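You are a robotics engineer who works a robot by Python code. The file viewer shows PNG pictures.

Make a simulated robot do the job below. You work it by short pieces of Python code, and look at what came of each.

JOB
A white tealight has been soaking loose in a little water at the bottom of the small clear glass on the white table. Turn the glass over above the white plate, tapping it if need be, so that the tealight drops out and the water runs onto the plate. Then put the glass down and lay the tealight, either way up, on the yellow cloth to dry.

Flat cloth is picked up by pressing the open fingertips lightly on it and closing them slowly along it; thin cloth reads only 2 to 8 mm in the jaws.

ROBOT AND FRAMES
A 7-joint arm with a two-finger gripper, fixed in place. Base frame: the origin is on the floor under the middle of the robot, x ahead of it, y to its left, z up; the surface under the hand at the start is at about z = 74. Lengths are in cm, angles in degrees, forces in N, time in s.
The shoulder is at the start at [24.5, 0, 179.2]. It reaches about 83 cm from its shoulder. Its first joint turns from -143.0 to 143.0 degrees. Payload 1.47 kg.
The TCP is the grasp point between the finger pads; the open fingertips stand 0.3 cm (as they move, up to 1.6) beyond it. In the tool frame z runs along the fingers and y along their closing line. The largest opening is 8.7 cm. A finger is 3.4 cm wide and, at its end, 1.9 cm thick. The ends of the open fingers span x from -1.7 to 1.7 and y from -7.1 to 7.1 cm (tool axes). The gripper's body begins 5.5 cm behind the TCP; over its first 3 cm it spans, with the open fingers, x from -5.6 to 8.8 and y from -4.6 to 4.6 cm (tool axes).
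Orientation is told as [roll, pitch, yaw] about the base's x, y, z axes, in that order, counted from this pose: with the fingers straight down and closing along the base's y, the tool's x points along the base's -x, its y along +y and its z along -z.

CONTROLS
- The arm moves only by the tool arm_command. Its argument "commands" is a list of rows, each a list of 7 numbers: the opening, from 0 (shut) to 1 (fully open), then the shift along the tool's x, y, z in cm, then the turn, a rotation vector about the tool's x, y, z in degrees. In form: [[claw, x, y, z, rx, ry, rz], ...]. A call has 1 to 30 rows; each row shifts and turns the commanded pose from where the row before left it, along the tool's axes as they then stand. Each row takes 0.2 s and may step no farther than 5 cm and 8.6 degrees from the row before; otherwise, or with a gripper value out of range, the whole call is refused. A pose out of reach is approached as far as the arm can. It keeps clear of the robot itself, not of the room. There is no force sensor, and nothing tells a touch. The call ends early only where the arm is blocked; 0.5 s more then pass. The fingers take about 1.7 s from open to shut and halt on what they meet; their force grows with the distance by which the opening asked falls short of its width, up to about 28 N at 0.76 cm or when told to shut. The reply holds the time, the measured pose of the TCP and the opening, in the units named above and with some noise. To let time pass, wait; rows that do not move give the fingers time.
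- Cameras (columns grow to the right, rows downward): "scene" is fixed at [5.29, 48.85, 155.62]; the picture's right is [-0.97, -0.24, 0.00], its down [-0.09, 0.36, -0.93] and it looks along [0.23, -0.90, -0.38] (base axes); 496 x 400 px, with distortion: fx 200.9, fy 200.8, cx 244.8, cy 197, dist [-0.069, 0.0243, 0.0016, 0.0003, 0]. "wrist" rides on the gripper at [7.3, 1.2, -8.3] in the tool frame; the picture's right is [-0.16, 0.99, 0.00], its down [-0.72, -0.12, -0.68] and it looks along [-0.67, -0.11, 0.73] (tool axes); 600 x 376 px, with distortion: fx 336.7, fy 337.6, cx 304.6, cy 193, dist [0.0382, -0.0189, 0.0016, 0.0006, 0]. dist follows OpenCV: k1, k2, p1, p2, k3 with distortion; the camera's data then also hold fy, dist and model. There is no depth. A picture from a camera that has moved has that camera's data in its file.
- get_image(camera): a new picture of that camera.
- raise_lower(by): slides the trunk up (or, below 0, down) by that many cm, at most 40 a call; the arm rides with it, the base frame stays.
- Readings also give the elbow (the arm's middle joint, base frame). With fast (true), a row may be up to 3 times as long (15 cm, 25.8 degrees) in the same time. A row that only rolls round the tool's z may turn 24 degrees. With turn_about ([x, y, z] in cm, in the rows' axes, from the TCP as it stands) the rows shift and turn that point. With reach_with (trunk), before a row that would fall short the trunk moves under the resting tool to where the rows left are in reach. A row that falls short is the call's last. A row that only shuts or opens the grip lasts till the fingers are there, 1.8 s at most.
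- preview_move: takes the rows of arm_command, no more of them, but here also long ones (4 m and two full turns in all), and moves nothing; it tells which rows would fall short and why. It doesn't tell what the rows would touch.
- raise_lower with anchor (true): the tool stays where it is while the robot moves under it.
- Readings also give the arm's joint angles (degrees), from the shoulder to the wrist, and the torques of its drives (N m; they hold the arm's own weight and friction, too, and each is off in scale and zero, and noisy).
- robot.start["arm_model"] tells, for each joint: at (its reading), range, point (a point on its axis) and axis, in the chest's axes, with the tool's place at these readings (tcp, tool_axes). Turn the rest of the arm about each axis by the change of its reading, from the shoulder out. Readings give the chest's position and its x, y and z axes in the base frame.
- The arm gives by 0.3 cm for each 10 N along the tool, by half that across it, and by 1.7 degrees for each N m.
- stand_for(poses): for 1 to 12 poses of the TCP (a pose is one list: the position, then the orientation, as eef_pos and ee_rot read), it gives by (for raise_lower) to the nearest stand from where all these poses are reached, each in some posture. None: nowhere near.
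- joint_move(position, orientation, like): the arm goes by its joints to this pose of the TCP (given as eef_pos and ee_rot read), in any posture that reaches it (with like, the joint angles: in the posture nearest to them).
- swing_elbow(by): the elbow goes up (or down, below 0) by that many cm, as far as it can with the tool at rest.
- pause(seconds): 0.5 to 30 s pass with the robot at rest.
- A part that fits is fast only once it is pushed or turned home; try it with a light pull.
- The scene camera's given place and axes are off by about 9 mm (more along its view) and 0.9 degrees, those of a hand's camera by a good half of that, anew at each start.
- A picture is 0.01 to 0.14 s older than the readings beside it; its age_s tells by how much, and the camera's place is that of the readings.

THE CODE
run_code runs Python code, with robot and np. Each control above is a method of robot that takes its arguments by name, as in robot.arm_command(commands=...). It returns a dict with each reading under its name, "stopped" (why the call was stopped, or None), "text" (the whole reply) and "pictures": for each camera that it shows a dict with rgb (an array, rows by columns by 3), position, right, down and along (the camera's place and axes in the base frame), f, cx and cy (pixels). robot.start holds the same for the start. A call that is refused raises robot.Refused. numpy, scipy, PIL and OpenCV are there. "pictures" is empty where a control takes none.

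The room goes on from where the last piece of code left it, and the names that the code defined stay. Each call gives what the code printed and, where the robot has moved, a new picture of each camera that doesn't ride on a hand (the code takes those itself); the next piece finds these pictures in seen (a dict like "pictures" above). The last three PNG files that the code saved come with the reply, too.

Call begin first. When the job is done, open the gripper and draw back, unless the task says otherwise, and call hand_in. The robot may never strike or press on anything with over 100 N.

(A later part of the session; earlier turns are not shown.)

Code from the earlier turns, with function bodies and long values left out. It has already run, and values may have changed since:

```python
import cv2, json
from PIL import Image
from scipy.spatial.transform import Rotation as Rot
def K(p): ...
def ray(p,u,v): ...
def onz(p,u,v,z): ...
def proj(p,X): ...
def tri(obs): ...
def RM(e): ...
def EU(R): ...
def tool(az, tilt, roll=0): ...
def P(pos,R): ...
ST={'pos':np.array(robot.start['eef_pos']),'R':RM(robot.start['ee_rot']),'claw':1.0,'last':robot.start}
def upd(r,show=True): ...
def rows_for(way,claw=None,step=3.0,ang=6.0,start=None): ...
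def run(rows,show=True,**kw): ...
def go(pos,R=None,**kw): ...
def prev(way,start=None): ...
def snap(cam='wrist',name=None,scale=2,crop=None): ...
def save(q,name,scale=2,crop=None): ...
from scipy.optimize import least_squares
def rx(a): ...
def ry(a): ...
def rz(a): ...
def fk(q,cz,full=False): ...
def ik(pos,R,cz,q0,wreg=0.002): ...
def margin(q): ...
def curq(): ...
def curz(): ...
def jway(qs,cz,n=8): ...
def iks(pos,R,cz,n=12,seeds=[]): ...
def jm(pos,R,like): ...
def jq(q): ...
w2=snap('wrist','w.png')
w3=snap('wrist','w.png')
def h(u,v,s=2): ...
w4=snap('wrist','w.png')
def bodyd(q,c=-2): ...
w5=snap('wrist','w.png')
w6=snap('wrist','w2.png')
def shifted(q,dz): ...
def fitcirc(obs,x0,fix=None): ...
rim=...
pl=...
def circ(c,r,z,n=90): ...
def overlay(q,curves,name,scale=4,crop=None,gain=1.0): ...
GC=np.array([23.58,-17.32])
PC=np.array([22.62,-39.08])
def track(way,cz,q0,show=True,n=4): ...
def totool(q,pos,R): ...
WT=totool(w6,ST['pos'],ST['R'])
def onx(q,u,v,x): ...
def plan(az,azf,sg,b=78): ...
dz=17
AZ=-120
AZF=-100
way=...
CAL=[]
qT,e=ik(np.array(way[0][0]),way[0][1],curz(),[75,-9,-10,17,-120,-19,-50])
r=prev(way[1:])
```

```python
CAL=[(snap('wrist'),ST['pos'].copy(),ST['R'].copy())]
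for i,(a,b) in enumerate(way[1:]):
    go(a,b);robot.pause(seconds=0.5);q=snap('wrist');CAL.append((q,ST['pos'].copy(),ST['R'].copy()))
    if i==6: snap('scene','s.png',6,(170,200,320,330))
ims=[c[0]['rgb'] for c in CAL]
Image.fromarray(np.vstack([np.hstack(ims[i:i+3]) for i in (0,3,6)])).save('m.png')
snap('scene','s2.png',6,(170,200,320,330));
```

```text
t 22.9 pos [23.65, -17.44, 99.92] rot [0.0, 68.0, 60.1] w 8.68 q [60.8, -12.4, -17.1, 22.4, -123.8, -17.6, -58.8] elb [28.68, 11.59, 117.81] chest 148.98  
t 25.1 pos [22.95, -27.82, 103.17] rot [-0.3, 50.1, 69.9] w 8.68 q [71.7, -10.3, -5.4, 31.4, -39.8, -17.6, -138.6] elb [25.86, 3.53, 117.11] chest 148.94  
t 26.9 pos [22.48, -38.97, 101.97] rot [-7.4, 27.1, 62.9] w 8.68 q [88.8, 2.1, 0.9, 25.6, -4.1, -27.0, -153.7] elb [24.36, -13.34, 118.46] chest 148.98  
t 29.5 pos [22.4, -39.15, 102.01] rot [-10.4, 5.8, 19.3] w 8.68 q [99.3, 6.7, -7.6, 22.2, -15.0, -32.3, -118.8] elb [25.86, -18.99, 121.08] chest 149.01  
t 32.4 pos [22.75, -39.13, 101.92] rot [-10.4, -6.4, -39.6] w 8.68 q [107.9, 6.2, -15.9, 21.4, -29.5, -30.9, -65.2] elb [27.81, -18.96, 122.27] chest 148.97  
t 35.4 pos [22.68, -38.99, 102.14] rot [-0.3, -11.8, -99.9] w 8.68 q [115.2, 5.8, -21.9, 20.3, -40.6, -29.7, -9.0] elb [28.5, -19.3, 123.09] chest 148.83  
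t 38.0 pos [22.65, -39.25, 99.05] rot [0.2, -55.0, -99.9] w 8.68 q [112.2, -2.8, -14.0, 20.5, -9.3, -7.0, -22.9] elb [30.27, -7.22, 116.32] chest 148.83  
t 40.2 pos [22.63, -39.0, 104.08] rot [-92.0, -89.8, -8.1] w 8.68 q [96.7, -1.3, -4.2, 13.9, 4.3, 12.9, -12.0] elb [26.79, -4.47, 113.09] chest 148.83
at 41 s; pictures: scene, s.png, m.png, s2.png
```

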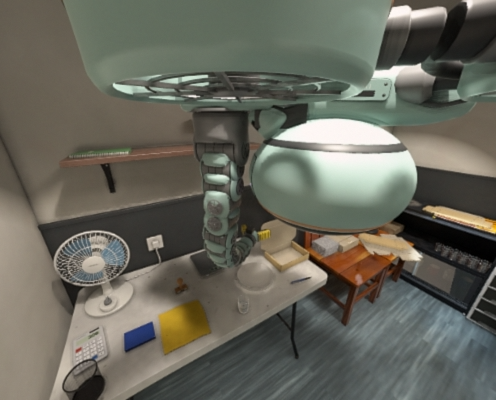

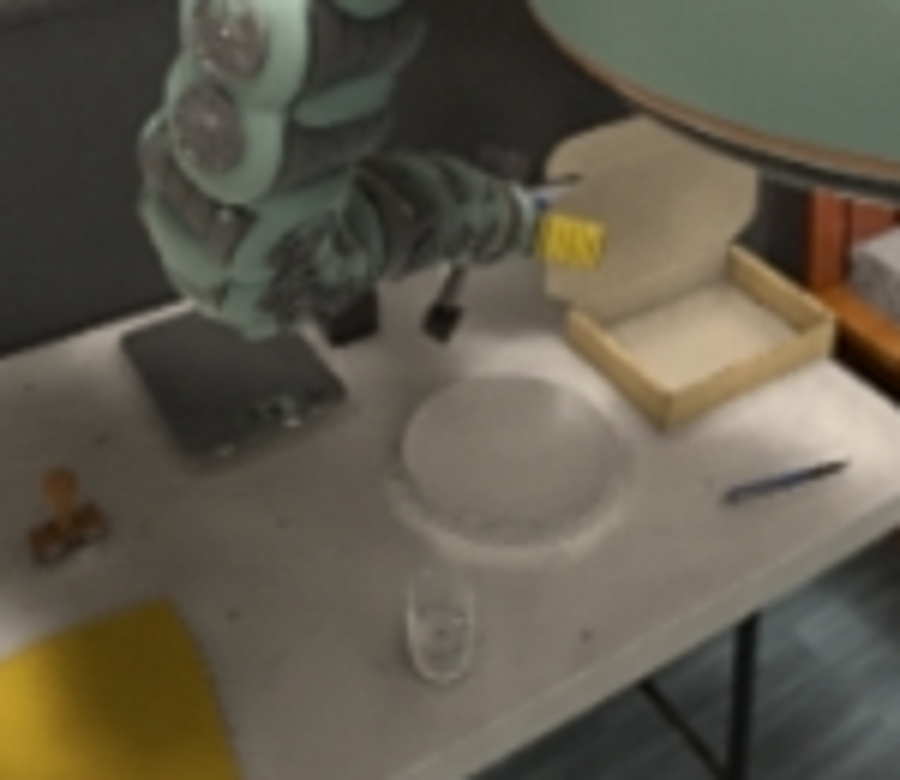

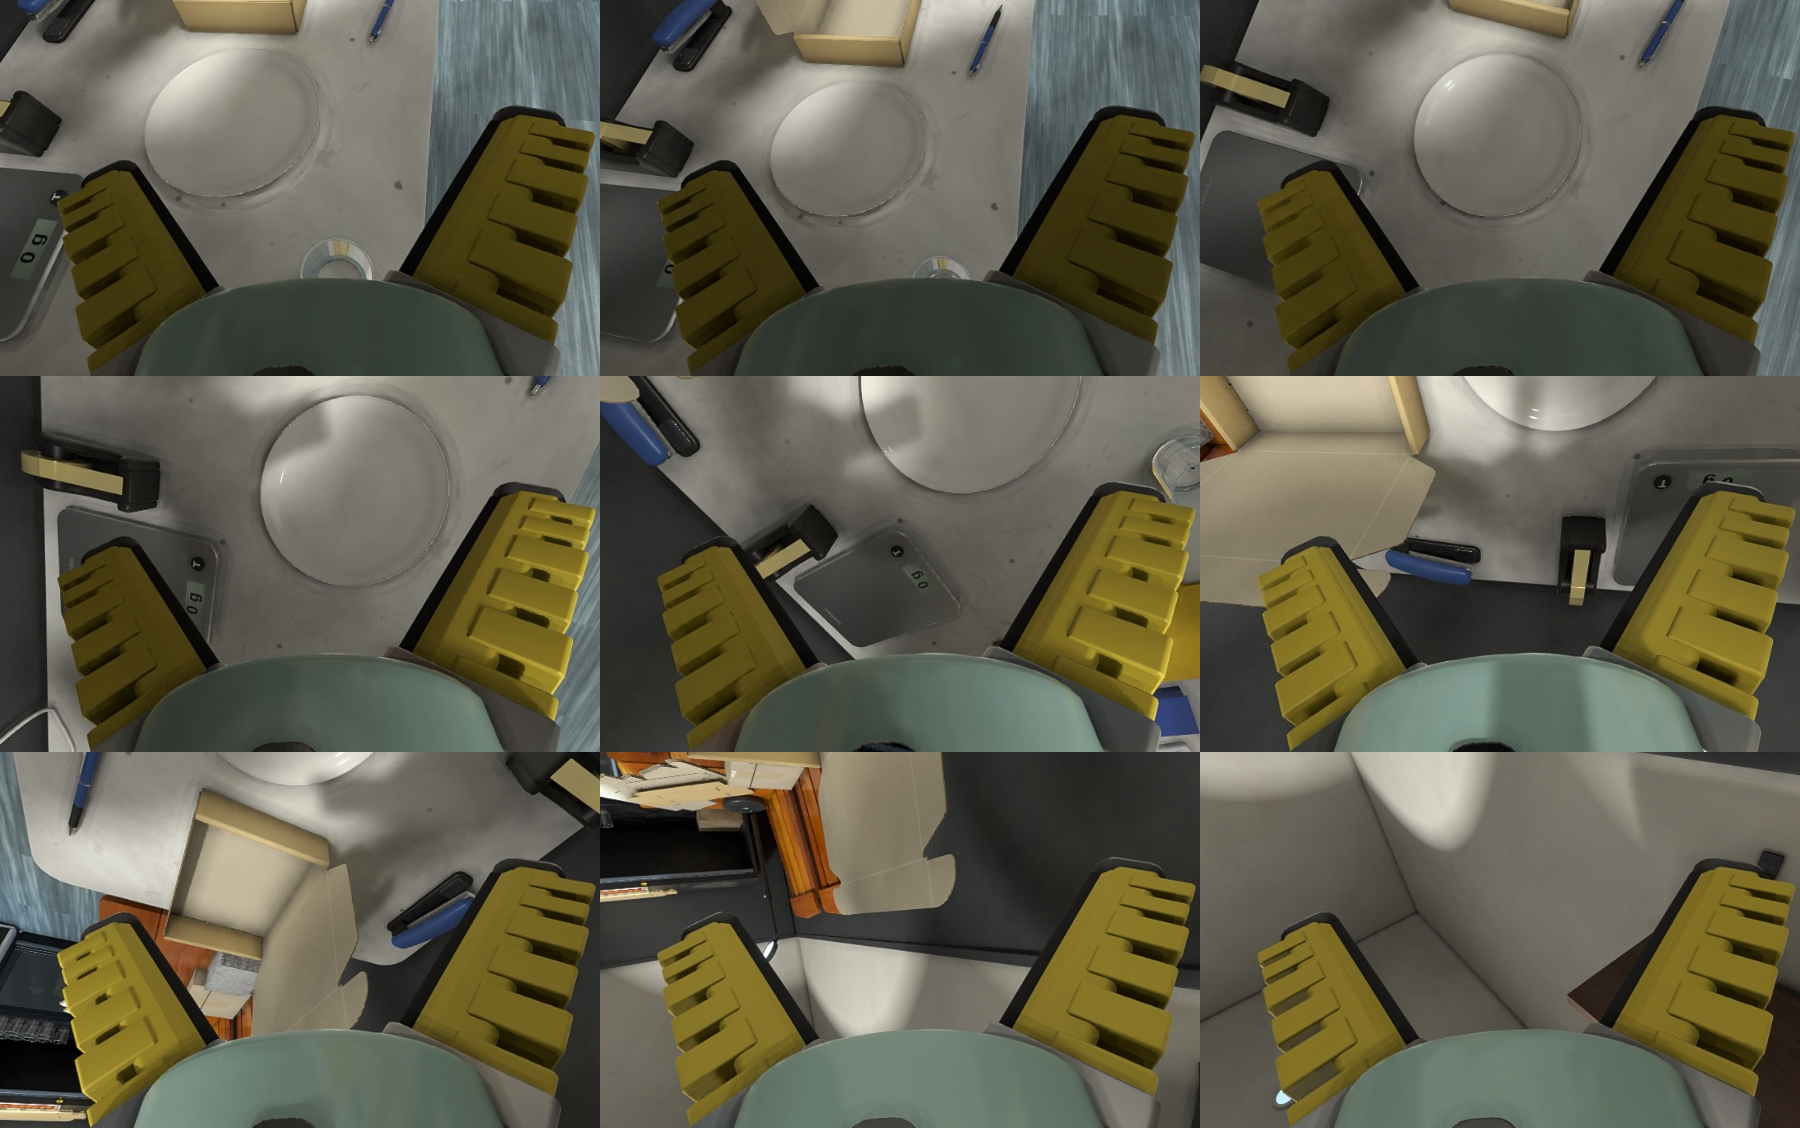

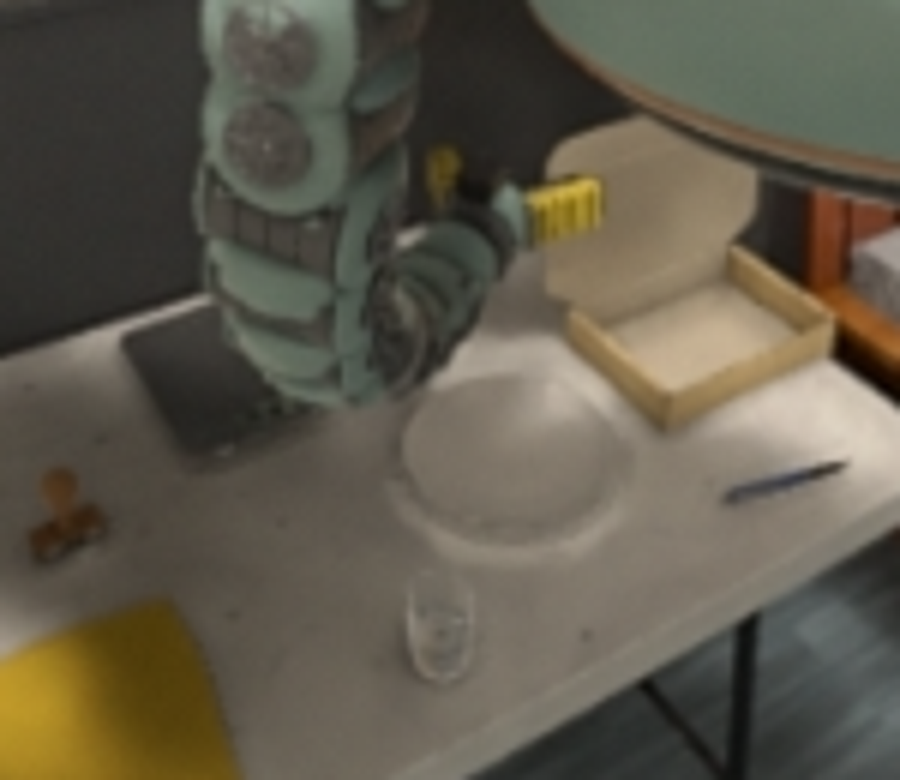

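```python
from scipy import ndimage as ndi
views=[w2,w3,w4,w5,w6]+[c[0] for c in CAL[:7]]
pts={'A':[13.12,-22.13,73.6],'B':[39.18,-42.65,73.6],'C':[32.26,-34.86,73.6],'D':[28.59,-31.26,73.6],'E':[26.56,-24.52,73.6],'T':[42.69,-41.89,75.5]}
pts['F']=onz(CAL[2][0],422,57,73.6);pts['G']=onz(CAL[1][0],136,102,73.6);pts['H']=onz(w3,*h(361,430),73.6);pts['I']=onz(w3,*h(70,495),73.6)
# finger/body mask
M=np.zeros((376,600),np.uint8)
cv2.fillPoly(M,[np.array([[50,195],[125,152],[228,278],[385,265],[490,100],[600,100],[600,376],[70,376]])],1)
def blob(q,u,v,sig,R=7):
    g=q['rgb'].astype(float).mean(2)
    d=ndi.gaussian_filter(g,sig*2.2)-ndi.gaussian_filter(g,sig)
    ui,vi=int(round(u)),int(round(v))
    if not(R+2<ui<600-R-2 and R+2<vi<376-R-2) or M[vi,ui]: return None
    sub=d[vi-R:vi+R+1,ui-R:ui+R+1];j,i=np.unravel_index(sub.argmax(),sub.shape)
    if min(i,j)==0 or max(i,j)==2*R: return None
    a=sub[j,i-1:i+2];b=sub[j-1:j+2,i]
    return ui-R+i+.5*(a[0]-a[2])/(a[0]-2*a[1]+a[2]),vi-R+j+.5*(b[0]-b[2])/(b[0]-2*b[1]+b[2]),sub.max()
OB=[]
for vi,q in enumerate(views):
    for k,X in pts.items():
        if (np.array(X)-q['position'])@q['along']<5: continue
        u,v=proj(q,X)[0];b=blob(q,u,v,4.5 if k=='T' else 1.5)
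        if b and b[2]>1.5: OB.append((vi,k,b[0],b[1]));print(vi,k,np.round([b[0]-u,b[1]-v,b[2]],1),end=' | ')
    print()
```

```text
1 A [-0.1 -0.  19.5] | 1 B [ 0.2  0.2 17.3] | 1 C [ 0.3 -1.2 22.1] | 1 D [-0.1 -0.4 20.5] | 1 E [-0.2 -0.1  3.6] | 1 T [ 3.   1.2 15. ] | 1 I [ 0.1  0.4 14.2] | 
2 A [ 0.1  0.6 16.2] | 2 B [ 0.2  0.2 15.8] | 2 C [ 1.  -1.8 18.3] | 2 D [ 0.2 -0.1 15.9] | 2 E [-0.1  0.1  5. ] | 2 T [ 4.7  0.7 14.2] | 
3 A [ 0.3 -0.1 21.3] | 3 B [ 0.4  0.1 18.2] | 3 C [ 1.2 -4.9 13. ] | 3 D [ 0.4  0.1 11.7] | 3 E [ 0.2 -0.2  4.1] | 3 T [ 4.5  0.6 14.1] | 3 G [-2.1  2.7 10.2] | 
4 A [-0.2  0.  20. ] | 4 B [ 0.1 -0.2 15.8] | 4 C [-0.6 -0.3 17.4] | 4 D [-0.1  0.1 12.6] | 4 E [-0.3 -0.   3.4] | 
5 A [ 0.3 -0.7 18.5] | 5 C [ 0.4 -0.4 13.5] | 5 D [ 1.  -0.2 12.1] | 5 E [ 0.9 -1.1  4.5] | 5 F [ 0.5 -2.2 19. ] | 5 G [-1.7  2.1  6.9] | 
6 A [ 0.2 -1.3 18.1] | 6 C [-0.4 -1.1 11.3] | 6 D [ 0.1 -0.8 10.1] | 6 E [ 0.1 -1.5  3.5] | 6 F [ 0.3 -3.  15.5] | 6 G [-2.2  1.1  5.7] | 
7 B [ 0.6  1.6 15.4] | 7 C [-0.2  1.  19.4] | 7 D [-0.3  2.9 12.2] | 7 E [-0.5  0.9  3.6] | 7 F [-0.4 -0.  18.8] | 7 G [-1.9  5.   7.9] | 7 I [ 0.3  1.4 11. ] | 
8 B [ 1.3  1.4 13.1] | 8 C [-2.4  2.6 13.3] | 8 E [-1.2  0.   3.4] | 8 T [ 3.9 -0.6 13.1] | 8 H [-0.1  0.2 13.4] | 
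9 B [ 2.6  0.9 14.4] | 9 E [0.1 2.4 4.4] | 9 T [ 2.6 -1.4 14.3] | 9 G [6.  5.8 7.6] | 9 H [ 0.9  0.9 13.6] | 9 I [ 0.9 -0.4 10.3] | 
10 B [ 2.  -2.  14.7] | 10 T [ 1.4 -5.1 12.8] | 10 G [ 4.9 -0.9  6. ] | 
11 G [ 2.8 -5.1  7.3] |
at 41 s; pictures: none, as the robot has not moved
```

```python
def corr(q,x):
    q=dict(q);A=np.stack([q['right'],q['down'],q['along']],1)
    q['position']=np.array(q['position'])+A@x[:3];A=A@Rot.from_rotvec(np.radians(x[3:6])).as_matrix()
    q['right'],q['down'],q['along']=A.T;return q
ob=[o for o in OB if o[1] not in 'CT'];names=sorted({o[1] for o in ob});nv=len(views)
def f(x):
    vs=[corr(corr(q,x[:6]),x[7+2*len(names)+6*i:][:6]) for i,q in enumerate(views)]
    r=[]
    for vi,k,u,v in ob:
        j=names.index(k);r+=list((proj(vs[vi],[x[7+2*j],x[8+2*j],x[6]])[0]-[u,v])/0.3)
    pv=x[7+2*len(names):].reshape(-1,6)/[.05,.05,.05,.1,.1,.1]
    return np.r_[r,x[:6]/[.3,.3,.45,.33,.33,.33],pv.ravel()]
x0=np.r_[np.zeros(6),73.6,np.array([pts[k][:2] for k in names]).ravel(),np.zeros(6*nv)]
s=least_squares(f,x0);CX=s.x[:6];print(CX,s.x[6],np.sqrt(np.diag(np.linalg.inv(s.jac.T@s.jac)))[:7],np.std(s.fun[:2*len(ob)]),np.std(s.fun[2*len(ob)+6:]))
ZT=s.x[6]
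WC=corr(WT,CX)
for uv in ((272,332),(990,235),(437,575),(800,545),(240,321),(1020,213)): print(uv,onx(WC,*h(*uv),1.7))
G,e=fitcirc([(corr(q,CX),v) for q,v in rim],[23.6,-17.3,80,2.8]);print(G,e)
PL,e=fitcirc([(corr(q,CX),v) for q,v in pl],[22,-40,76,10]);print(PL,e)
```

```text
[-0.15  0.04 -0.45 -0.28  0.27 -0.  ] 73.90268792579658 [0.12 0.13 0.14 0.13 0.11 0.16 0.1 ] 0.5862351751821898 0.3911723963491046
(272, 332) [ 1.7  -5.31 -0.21]
(990, 235) [ 1.7   5.49 -0.2 ]
(437, 575) [ 1.7  -1.73 -4.88]
(800, 545) [ 1.7   1.91 -4.92]
(240, 321) [ 1.7  -6.02  0.21]
(1020, 213) [1.7  6.08 0.25]
[ 23.67 -17.1   80.14   2.63] 0.16147097696003287
[ 22.69 -38.92  75.8    9.99] 0.21505999686941557
at 41 s; pictures: none, as the robot has not moved
```

```python
GC=G[:2].copy();PC=PL[:2].copy()
_snap=snap
def snap(cam='wrist',name=None,scale=2,crop=None):
    q=_snap(cam,name,scale,crop);return corr(q,CX) if cam=='wrist' else q
RG=tool(AZ,22);TG=np.array([*GC,ZT+4.1])
pre=TG-8*RG[:,2]
back=way[::-1][1:-1]+[(pre+[0,0,17+2],RG)]
r=prev(back)
if 'every row' in r['text']:
    run(rows_for(back))
    upd(robot.raise_lower(by=-10))
    w7=snap('wrist','w.png')
```

```text
every row is in reach
t 53.0 pos [27.35, -10.74, 99.82] rot [-0.8, 67.9, 59.6] w 8.68 q [46.4, -11.9, -23.9, 19.1, -132.3, -24.3, -48.3] elb [29.13, 14.56, 119.51] chest 148.99  
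t 54.8 pos [27.29, -10.69, 90.06] rot [-0.4, 67.8, 59.8] w 8.68 q [47.3, -12.1, -24.1, 19.2, -133.2, -24.1, -48.4] elb [29.41, 14.45, 109.59] chest 139.14
at 55 s; pictures: scene, w.png
```

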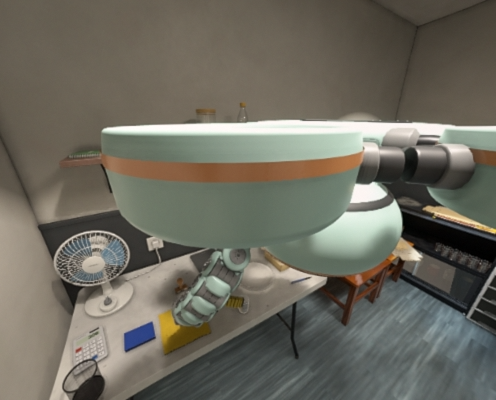

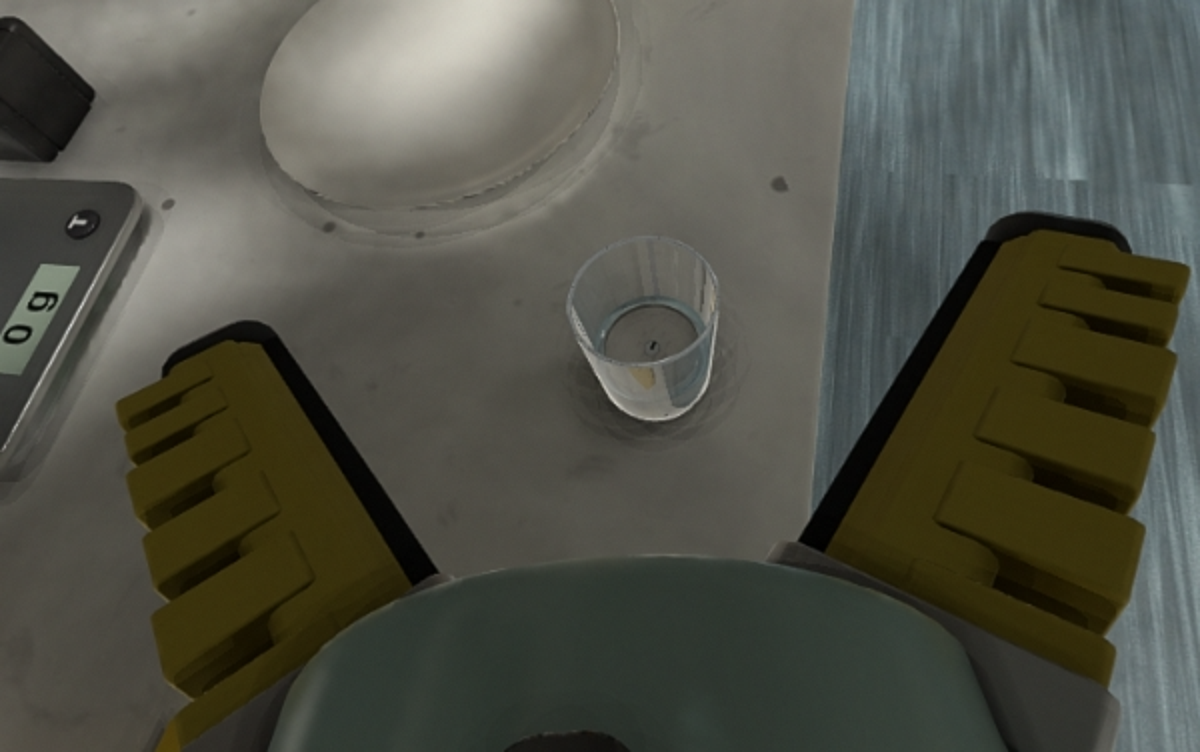

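```python
upd(robot.raise_lower(by=-7))
go(TG-4*RG[:,2]+[0,0,0.5],RG,step=1.5)
w8=snap('wrist')
overlay(w8,[circ(GC,G[3],G[2],40),circ(GC,2.2,ZT,40)],'w.png',2,None,1.3)
```

```text
t 56.3 pos [27.23, -10.77, 83.06] rot [-0.5, 67.8, 59.7] w 8.68 q [47.0, -12.1, -24.3, 19.3, -133.4, -24.0, -48.6] elb [29.31, 14.6, 102.81] chest 131.95  
t 57.4 pos [25.56, -13.85, 79.8] rot [0.6, 68.3, 60.9] w 8.68 q [54.0, -10.3, -16.9, 17.6, -124.0, -22.9, -47.4] elb [28.45, 11.58, 99.56] chest 131.94
at 57 s; pictures: scene, w.png
```

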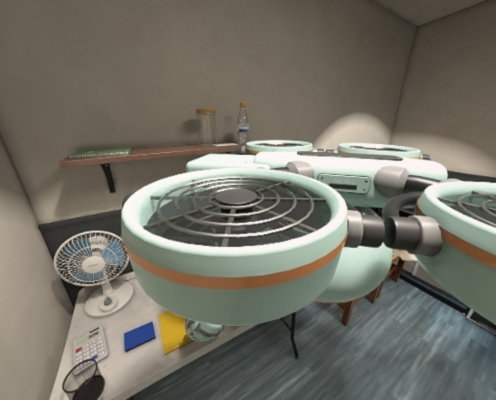

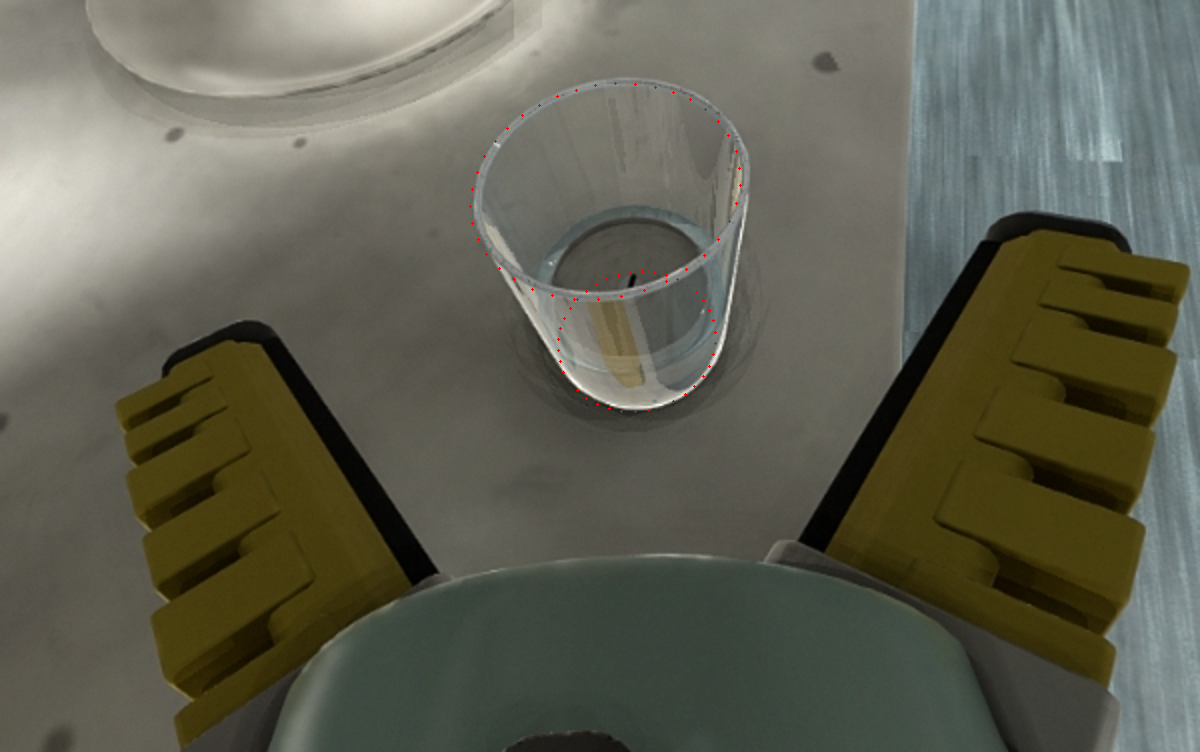

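```python
TG=np.array([GC[0]-0.08,GC[1]-0.05,ZT+4.05])
go(TG+[0,0,0.1],RG,step=1.0)
w9=snap('wrist')
overlay(w9,[circ(GC,G[3],G[2],40),circ(GC,2.2,ZT,40),ST['pos'][None]],'w.png',2,None,1.3)
print(ST['last']['joint torques'])
```

```text
t 58.9 pos [23.7, -17.2, 78.15] rot [-0.4, 67.8, 59.3] w 8.68 q [58.9, -9.0, -11.9, 17.0, -116.9, -21.1, -47.5] elb [27.55, 9.02, 98.05] chest 131.95  
[0.1, 0.09, -1.21, 3.03, -0.95, -0.62, -0.13]
at 59 s; pictures: scene, w.png
```

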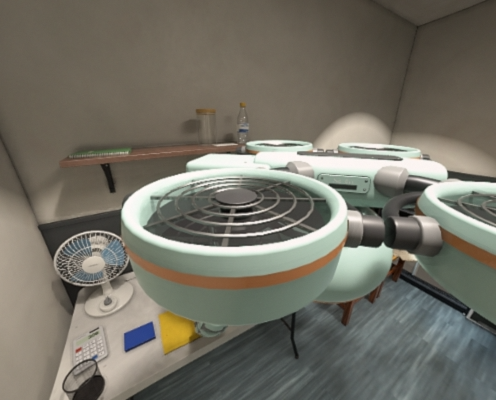

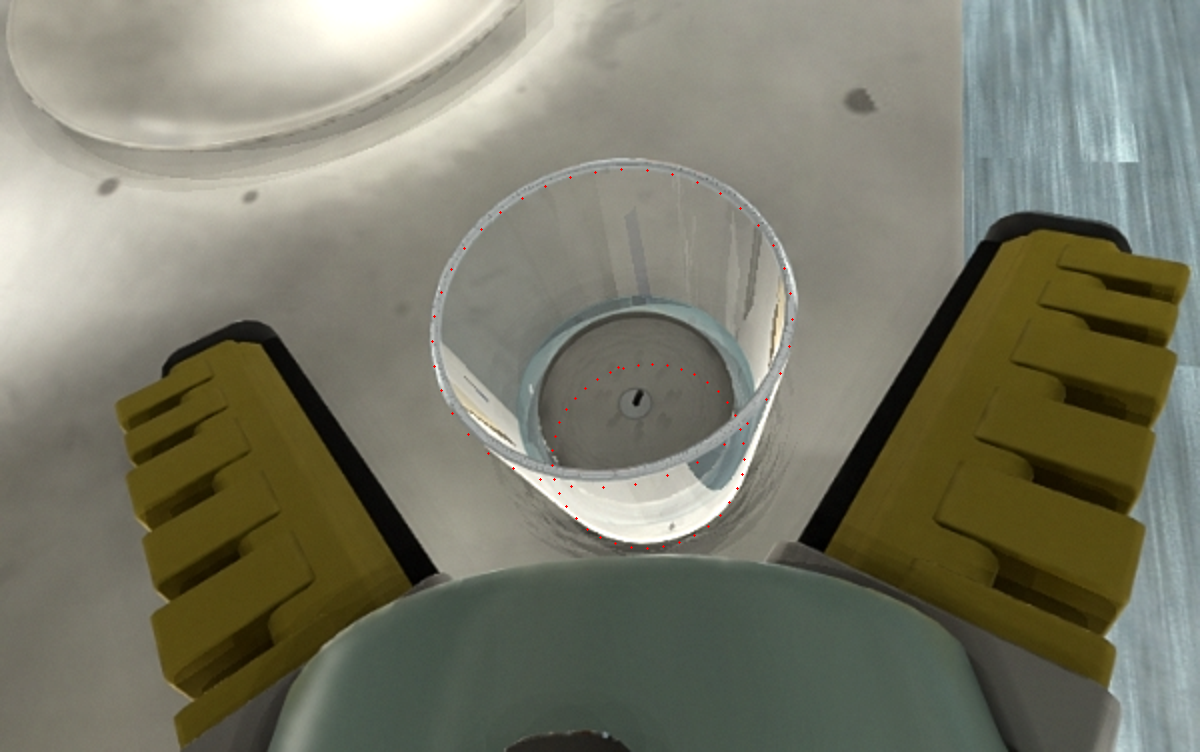

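```python
hd=np.array([np.cos(np.radians(AZ)),np.sin(np.radians(AZ)),0])
TG=TG+0.4*hd
go(TG,RG,step=1.0)
def grip(wd,n=1):
    c=float(np.clip(wd/8.7,0,1));return run([[c,0,0,0,0,0,0]]*n)
ims=[]
for wd in (6.2,5.6,5.1,4.7):
    grip(wd,2);ims.append(snap('wrist')['rgb'])
Image.fromarray(np.vstack([np.hstack(ims[:2]),np.hstack(ims[2:])])).save('m.png')
```

```text
t 59.7 pos [23.43, -17.34, 78.05] rot [-0.4, 67.9, 59.4] w 8.68 q [59.3, -8.9, -11.3, 16.8, -116.2, -21.0, -47.0] elb [27.62, 8.93, 98.05] chest 131.94  
t 60.8 pos [23.44, -17.35, 78.05] rot [0.1, 68.0, 60.0] w 6.3 q [59.1, -8.9, -11.3, 16.8, -116.3, -21.1, -46.9] elb [27.62, 8.93, 98.05] chest 131.94  
t 61.8 pos [23.45, -17.35, 78.05] rot [0.1, 68.0, 60.0] w 5.77 q [59.1, -8.9, -11.3, 16.8, -116.3, -21.1, -46.9] elb [27.62, 8.93, 98.05] chest 131.94  
t 62.8 pos [23.44, -17.35, 78.05] rot [0.1, 68.0, 60.0] w 5.28 q [59.1, -8.9, -11.3, 16.8, -116.3, -21.1, -46.9] elb [27.62, 8.93, 98.05] chest 131.94  
t 63.8 pos [23.44, -17.35, 78.05] rot [0.3, 68.0, 60.1] w 5.01 q [59.1, -8.9, -11.3, 16.8, -116.3, -21.1, -46.9] elb [27.62, 8.93, 98.05] chest 131.94
at 64 s; pictures: scene, m.png
```

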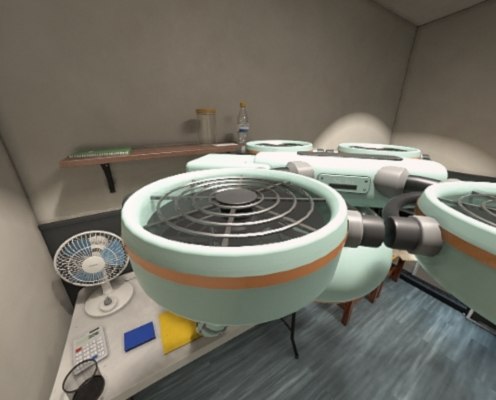

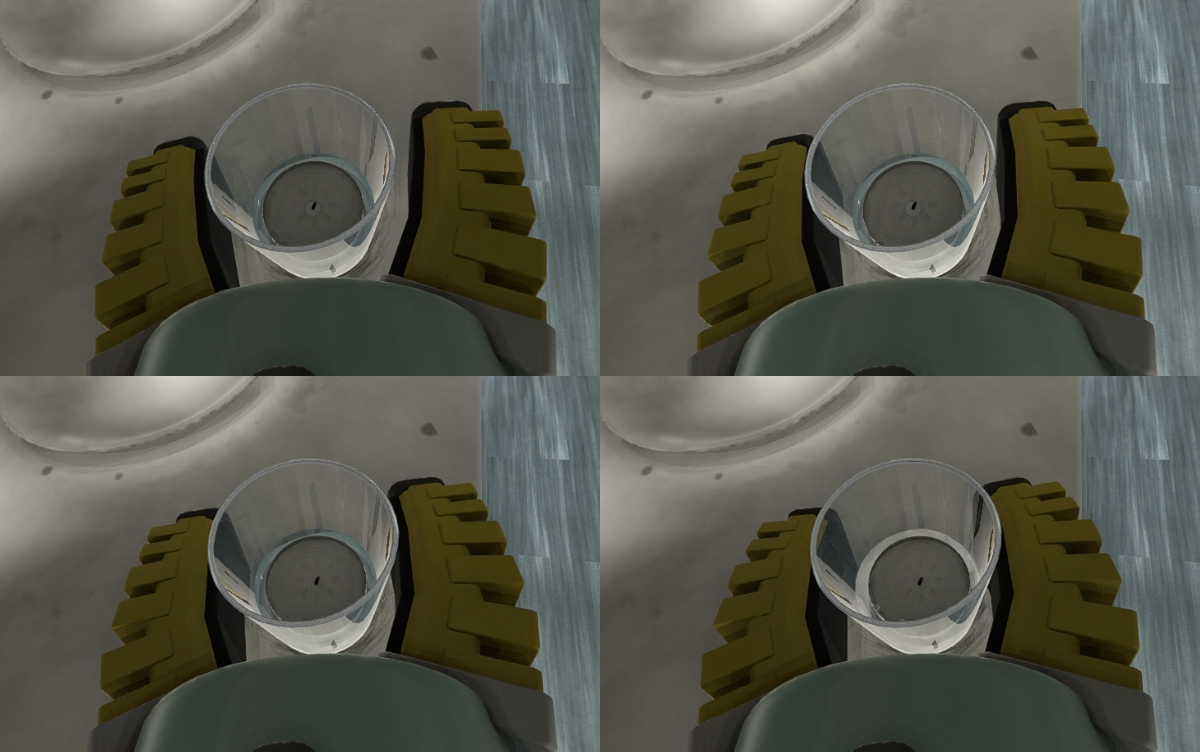

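```python
grip(4.2,3)
wa=snap('wrist');PA=(ST['pos'].copy(),ST['R'].copy())
go(TG+[0,0,3],RG,step=0.6)
wb=snap('wrist')
Image.fromarray(np.hstack([wa['rgb'],wb['rgb']])).resize((1800,564),Image.BICUBIC).save('m.png')
```

```text
t 68.0 pos [23.43, -17.34, 78.03] rot [0.1, 68.1, 60.0] w 5.04 q [59.1, -8.8, -11.2, 16.7, -116.3, -21.1, -46.8] elb [27.62, 8.93, 98.05] chest 131.94  
t 69.6 pos [23.23, -17.53, 80.98] rot [0.1, 68.0, 60.0] w 5.04 q [60.6, -11.0, -13.8, 20.3, -119.0, -19.1, -54.8] elb [27.72, 10.4, 99.25] chest 131.99
at 70 s; pictures: scene, m.png
```

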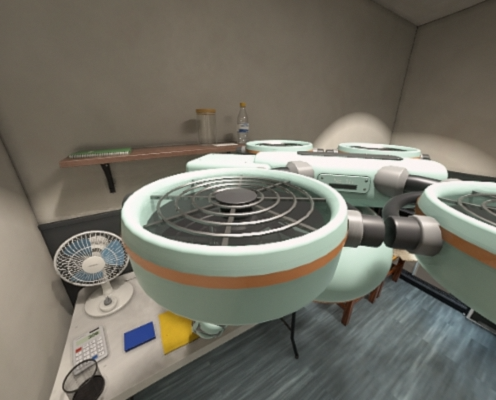

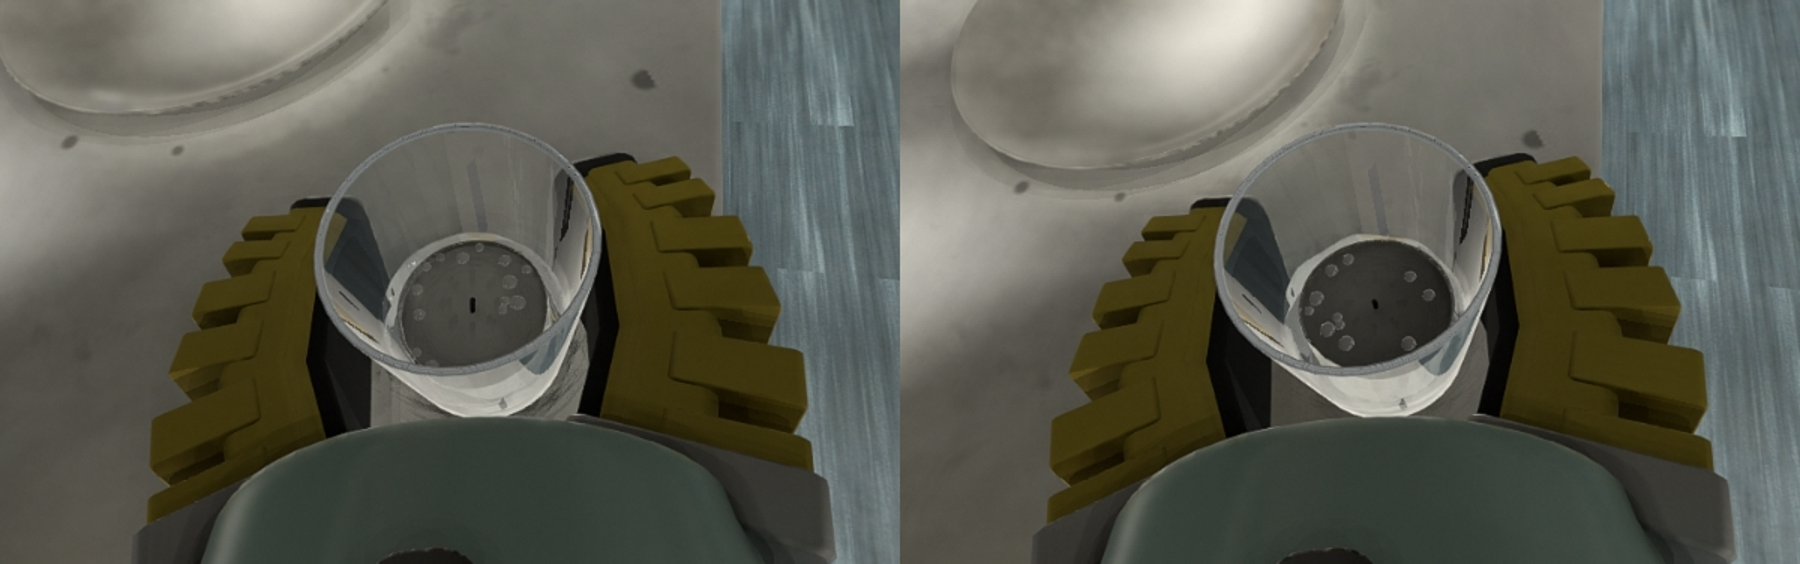

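```python
up_t=PA[1].T@np.array([0,0,1.]);rim_t=PA[1].T@(np.array([GC[0]-0.08,GC[1]-0.12,80.15])-PA[0])
side_t=np.array([0,0,1.])-up_t*up_t[2];side_t/=np.linalg.norm(side_t)
lip_t=rim_t+2.63*side_t;print(up_t,rim_t,lip_t)
def gl(pos=None,R=None):
    pos=ST['pos'] if pos is None else pos;R=ST['R'] if R is None else R
    t=np.linspace(0,2*np.pi,40);y=np.cross(up_t,side_t)
    c=rim_t+2.63*(np.cos(t)[:,None]*side_t+np.sin(t)[:,None]*y)
    return pos+c@R.T
def tilt(R): return np.degrees(np.arccos((R@up_t)[2]))
hf=np.array([np.cos(np.radians(AZF)),np.sin(np.radians(AZF)),0])
def lipat(R,z,off=2.0): return np.array([*PC,z])+off*hf-R@lip_t
w1_=[([*GC,83],tool(AZ,22)),([23,-28,85],tool(-110,35)),([PC[0],PC[1]+1,84],tool(AZF,60,15))]
w2_=[([PC[0],PC[1],82.5],tool(AZF,78,60)),([PC[0],PC[1]-1,82],tool(AZF,83,120)),(lipat(tool(AZF,83,180),79),tool(AZF,83,180))]
w3_=[(lipat(tool(AZF,b,180),z),tool(AZF,b,180)) for b,z in ((70,78.5),(55,78.5),(45,78.5),(35,79))]
w4_=[(lipat(tool(AZF,b,180),z),tool(AZF,b,180)) for b,z in ((20,81.5),(0,85.5),(-15,89))]
for a,b in w1_+w2_+w3_+w4_:
    a=np.array(a,float)
    box=np.array([[8.8,y,-5.5] for y in(-4.6,4.6)]+[[10.5,1.2,-10],[-5.6,0,-5.5],[1.7,4.5,1.6],[1.7,-4.5,1.6],[-1.7,4.5,1.6],[-1.7,-4.5,1.6]])
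    g=gl(a,b);print(a.round(1),round(tilt(b)),'lip',g[g[:,2].argmin()].round(1),'hand low',(a+box@b.T)[:,2].min().round(1))
r=prev(w1_+w2_+w3_+w4_)
if 'every row' in r['text']:
    run(rows_for(w1_,step=1.5,ang=3.5))
    wc=snap('wrist');overlay(wc,[gl(),circ(PC,10,75.8,80)],'w.png',2,None,1.3)
```

```text
[ 0.93  0.   -0.37] [ 1.9  -0.08 -0.96] [ 2.88 -0.08  1.48]
[ 23.7 -17.1  83. ] 0 lip [ 21.9 -18.7  85.1] hand low 79.9
[ 23. -28.  85.] 13 lip [ 22.1 -30.7  86.5] hand low 82.7
[ 22.7 -37.9  84. ] 40 lip [ 21.1 -40.7  84.1] hand low 81.2
[ 22.7 -38.9  82.5] 63 lip [ 19.8 -39.8  81.3] hand low 79.9
[ 22.7 -39.9  82. ] 72 lip [ 20.7 -38.   80.4] hand low 79.8
[ 22.  -43.5  80.8] 75 lip [ 22.3 -40.9  79. ] hand low 79.0
[ 22.  -43.1  80.9] 88 lip [ 22.3 -40.9  78.5] hand low 78.8
[ 22.2 -42.4  81.4] 103 lip [ 22.3 -40.9  78.5] hand low 79.1
[ 22.2 -41.9  81.6] 113 lip [ 22.3 -40.9  78.5] hand low 79.2
[ 22.3 -41.3  82.2] 123 lip [ 22.3 -40.9  79. ] hand low 78.2
[ 22.5 -40.5  84.7] 138 lip [ 22.3 -40.9  81.5] hand low 78.3
[ 22.7 -39.5  88.4] 158 lip [ 22.3 -40.9  85.5] hand low 77.9
[ 22.8 -38.8  91.4] 173 lip [ 22.3 -40.9  89. ] hand low 78.7
every row is in reach
t 76.8 pos [22.91, -37.86, 83.98] rot [-8.5, 28.9, 63.1] w 5.04 q [86.0, 0.6, 3.4, 25.9, -0.8, -25.4, -149.7] elb [23.53, -11.07, 100.69] chest 131.98
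at 77 s; pictures: scene, w.png
```

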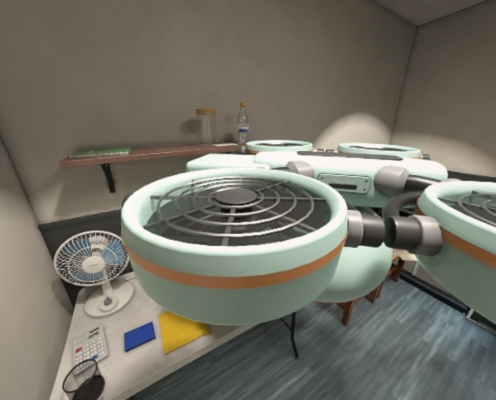

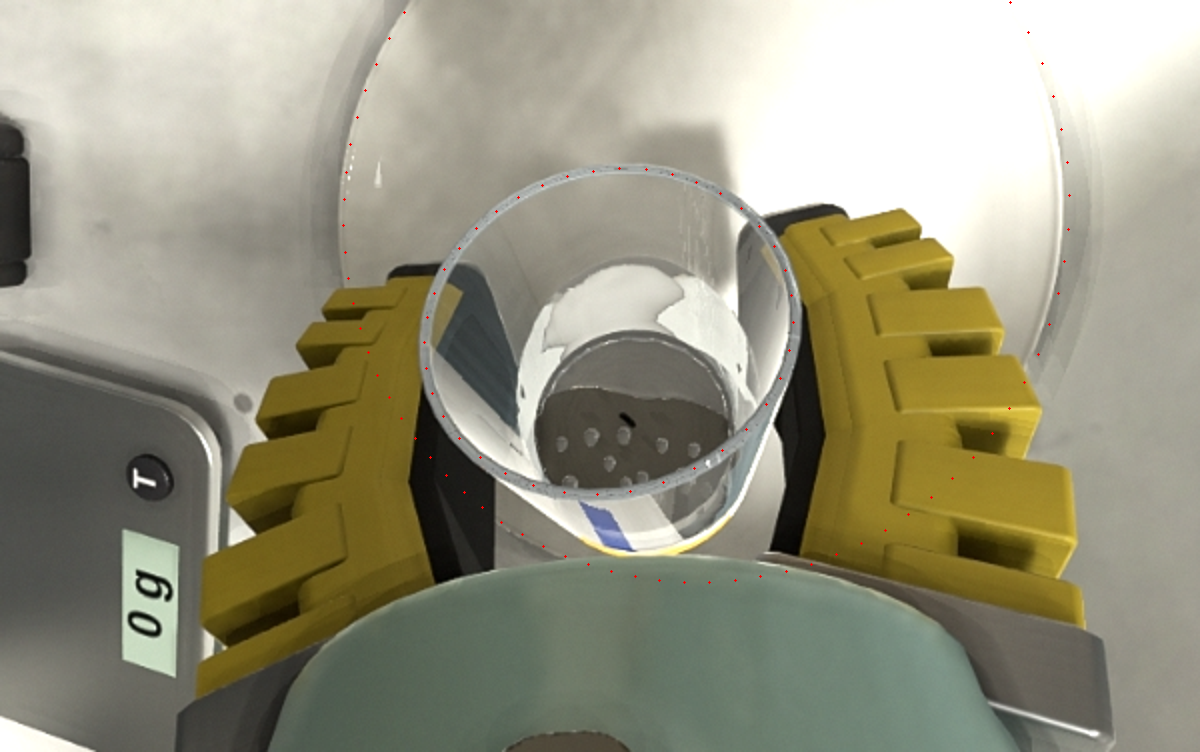

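```python
ims=[]
for a,b in w2_:
    go(a,b,step=1.5,ang=5);ims.append(snap('wrist')['rgb']);print(round(tilt(ST['R'])))
Image.fromarray(np.hstack(ims)).save('m.png')
```

```text
t 82.4 pos [22.69, -38.88, 82.35] rot [-10.6, 6.0, 19.1] w 5.04 q [97.9, 6.7, -5.3, 20.5, -11.0, -30.0, -116.1] elb [25.44, -18.34, 103.12] chest 132.05  
63
t 85.5 pos [22.56, -39.98, 82.22] rot [-6.1, -3.6, -39.8] w 5.04 q [105.6, 9.4, -10.1, 16.6, -18.1, -29.6, -57.7] elb [25.03, -21.2, 104.99] chest 132.05  
72
t 88.8 pos [21.97, -43.46, 80.73] rot [-0.1, -7.0, -100.1] w 5.04 q [107.7, 15.0, -9.2, 8.1, -14.3, -24.1, 8.4] elb [23.16, -26.1, 107.44] chest 132.05  
75
at 89 s; pictures: scene, m.png
```

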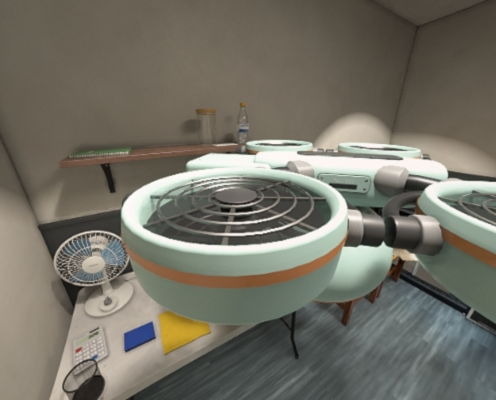

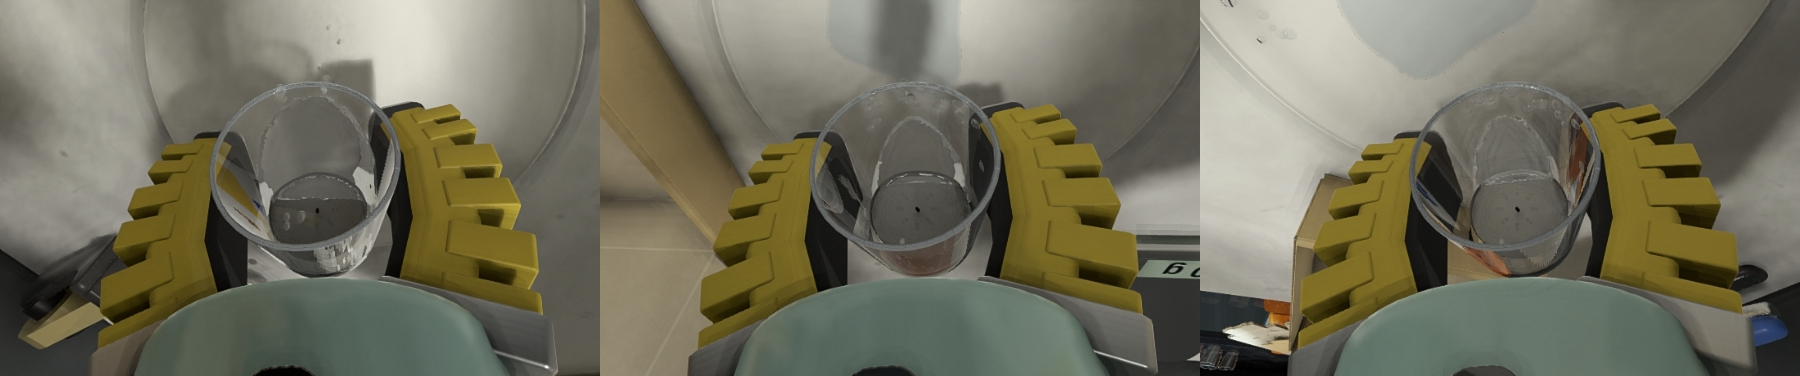

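```python
ims=[]
for a,b in w3_:
    go(a,b,step=1.0,ang=3);ims.append(snap('wrist')['rgb']);print(round(tilt(ST['R'])))
Image.fromarray(np.vstack([np.hstack(ims[:2]),np.hstack(ims[2:])])).resize((1500,940),Image.BICUBIC).save('m.png')
```

```text
t 91.6 pos [22.11, -43.07, 80.84] rot [-0.2, -19.9, -99.8] w 5.04 q [110.0, 8.4, -12.5, 15.2, -23.3, -22.8, 1.9] elb [25.85, -20.27, 103.66] chest 132.01  
88
t 93.6 pos [21.99, -42.46, 81.46] rot [0.6, -35.1, -100.1] w 5.04 q [107.8, 3.5, -11.9, 19.0, -21.2, -17.5, -3.1] elb [27.56, -14.85, 101.07] chest 132.01  
103
t 95.1 pos [22.36, -41.74, 81.56] rot [-0.3, -44.6, -99.7] w 5.04 q [106.4, 1.2, -11.5, 19.5, -21.3, -12.7, -2.8] elb [28.54, -11.65, 99.7] chest 132.01  
113
t 96.4 pos [22.31, -41.53, 82.01] rot [0.0, -55.4, -100.0] w 5.04 q [106.0, -0.3, -10.2, 19.0, -18.8, -6.8, -2.7] elb [28.21, -9.32, 98.6] chest 132.01  
124
at 96 s; pictures: scene, m.png
```

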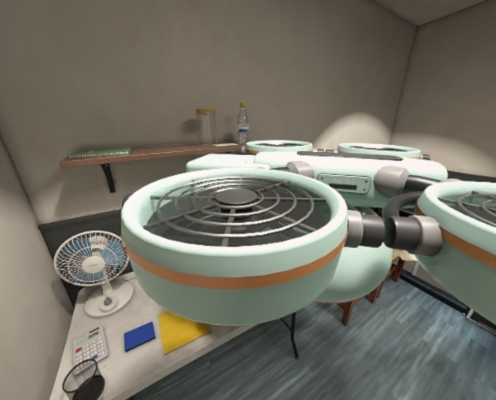

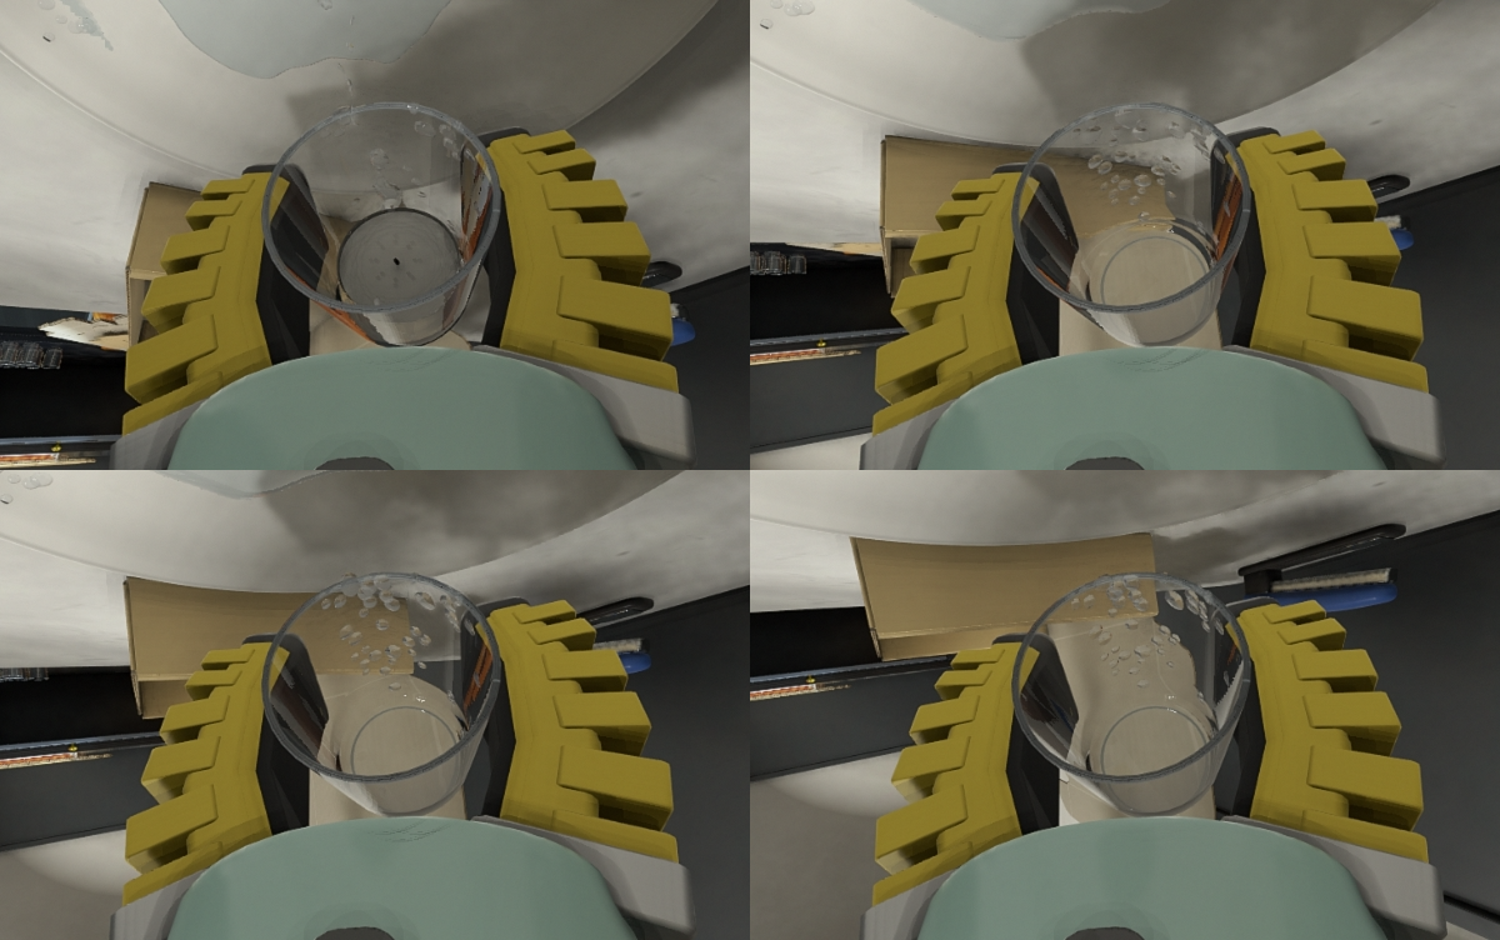

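```python
w4b=[(np.array(a)+[0,0,1],b) for a,b in w4_]
r=prev(w4b)
if 'every row' in r['text']:
    run(rows_for(w4b,step=1.2,ang=4));print(tilt(ST['R']))
    upd(robot.pause(seconds=3))
    wd_=snap('wrist','w.png')
```

```text
every row is in reach
t 99.4 pos [22.89, -38.88, 92.47] rot [-179.8, -75.1, 79.4] w 5.04 q [108.0, -1.1, -7.4, 12.6, -14.3, 18.8, -4.3] elb [27.94, -5.44, 96.41] chest 132.01  
172.99993132435546
t 102.4 pos [22.91, -38.89, 92.46] rot [-179.8, -75.1, 79.5] w 5.04 q [108.0, -1.1, -7.4, 12.6, -14.3, 18.8, -4.3] elb [27.69, -5.68, 96.17] chest 132.01
at 102 s; pictures: scene, w.png
```

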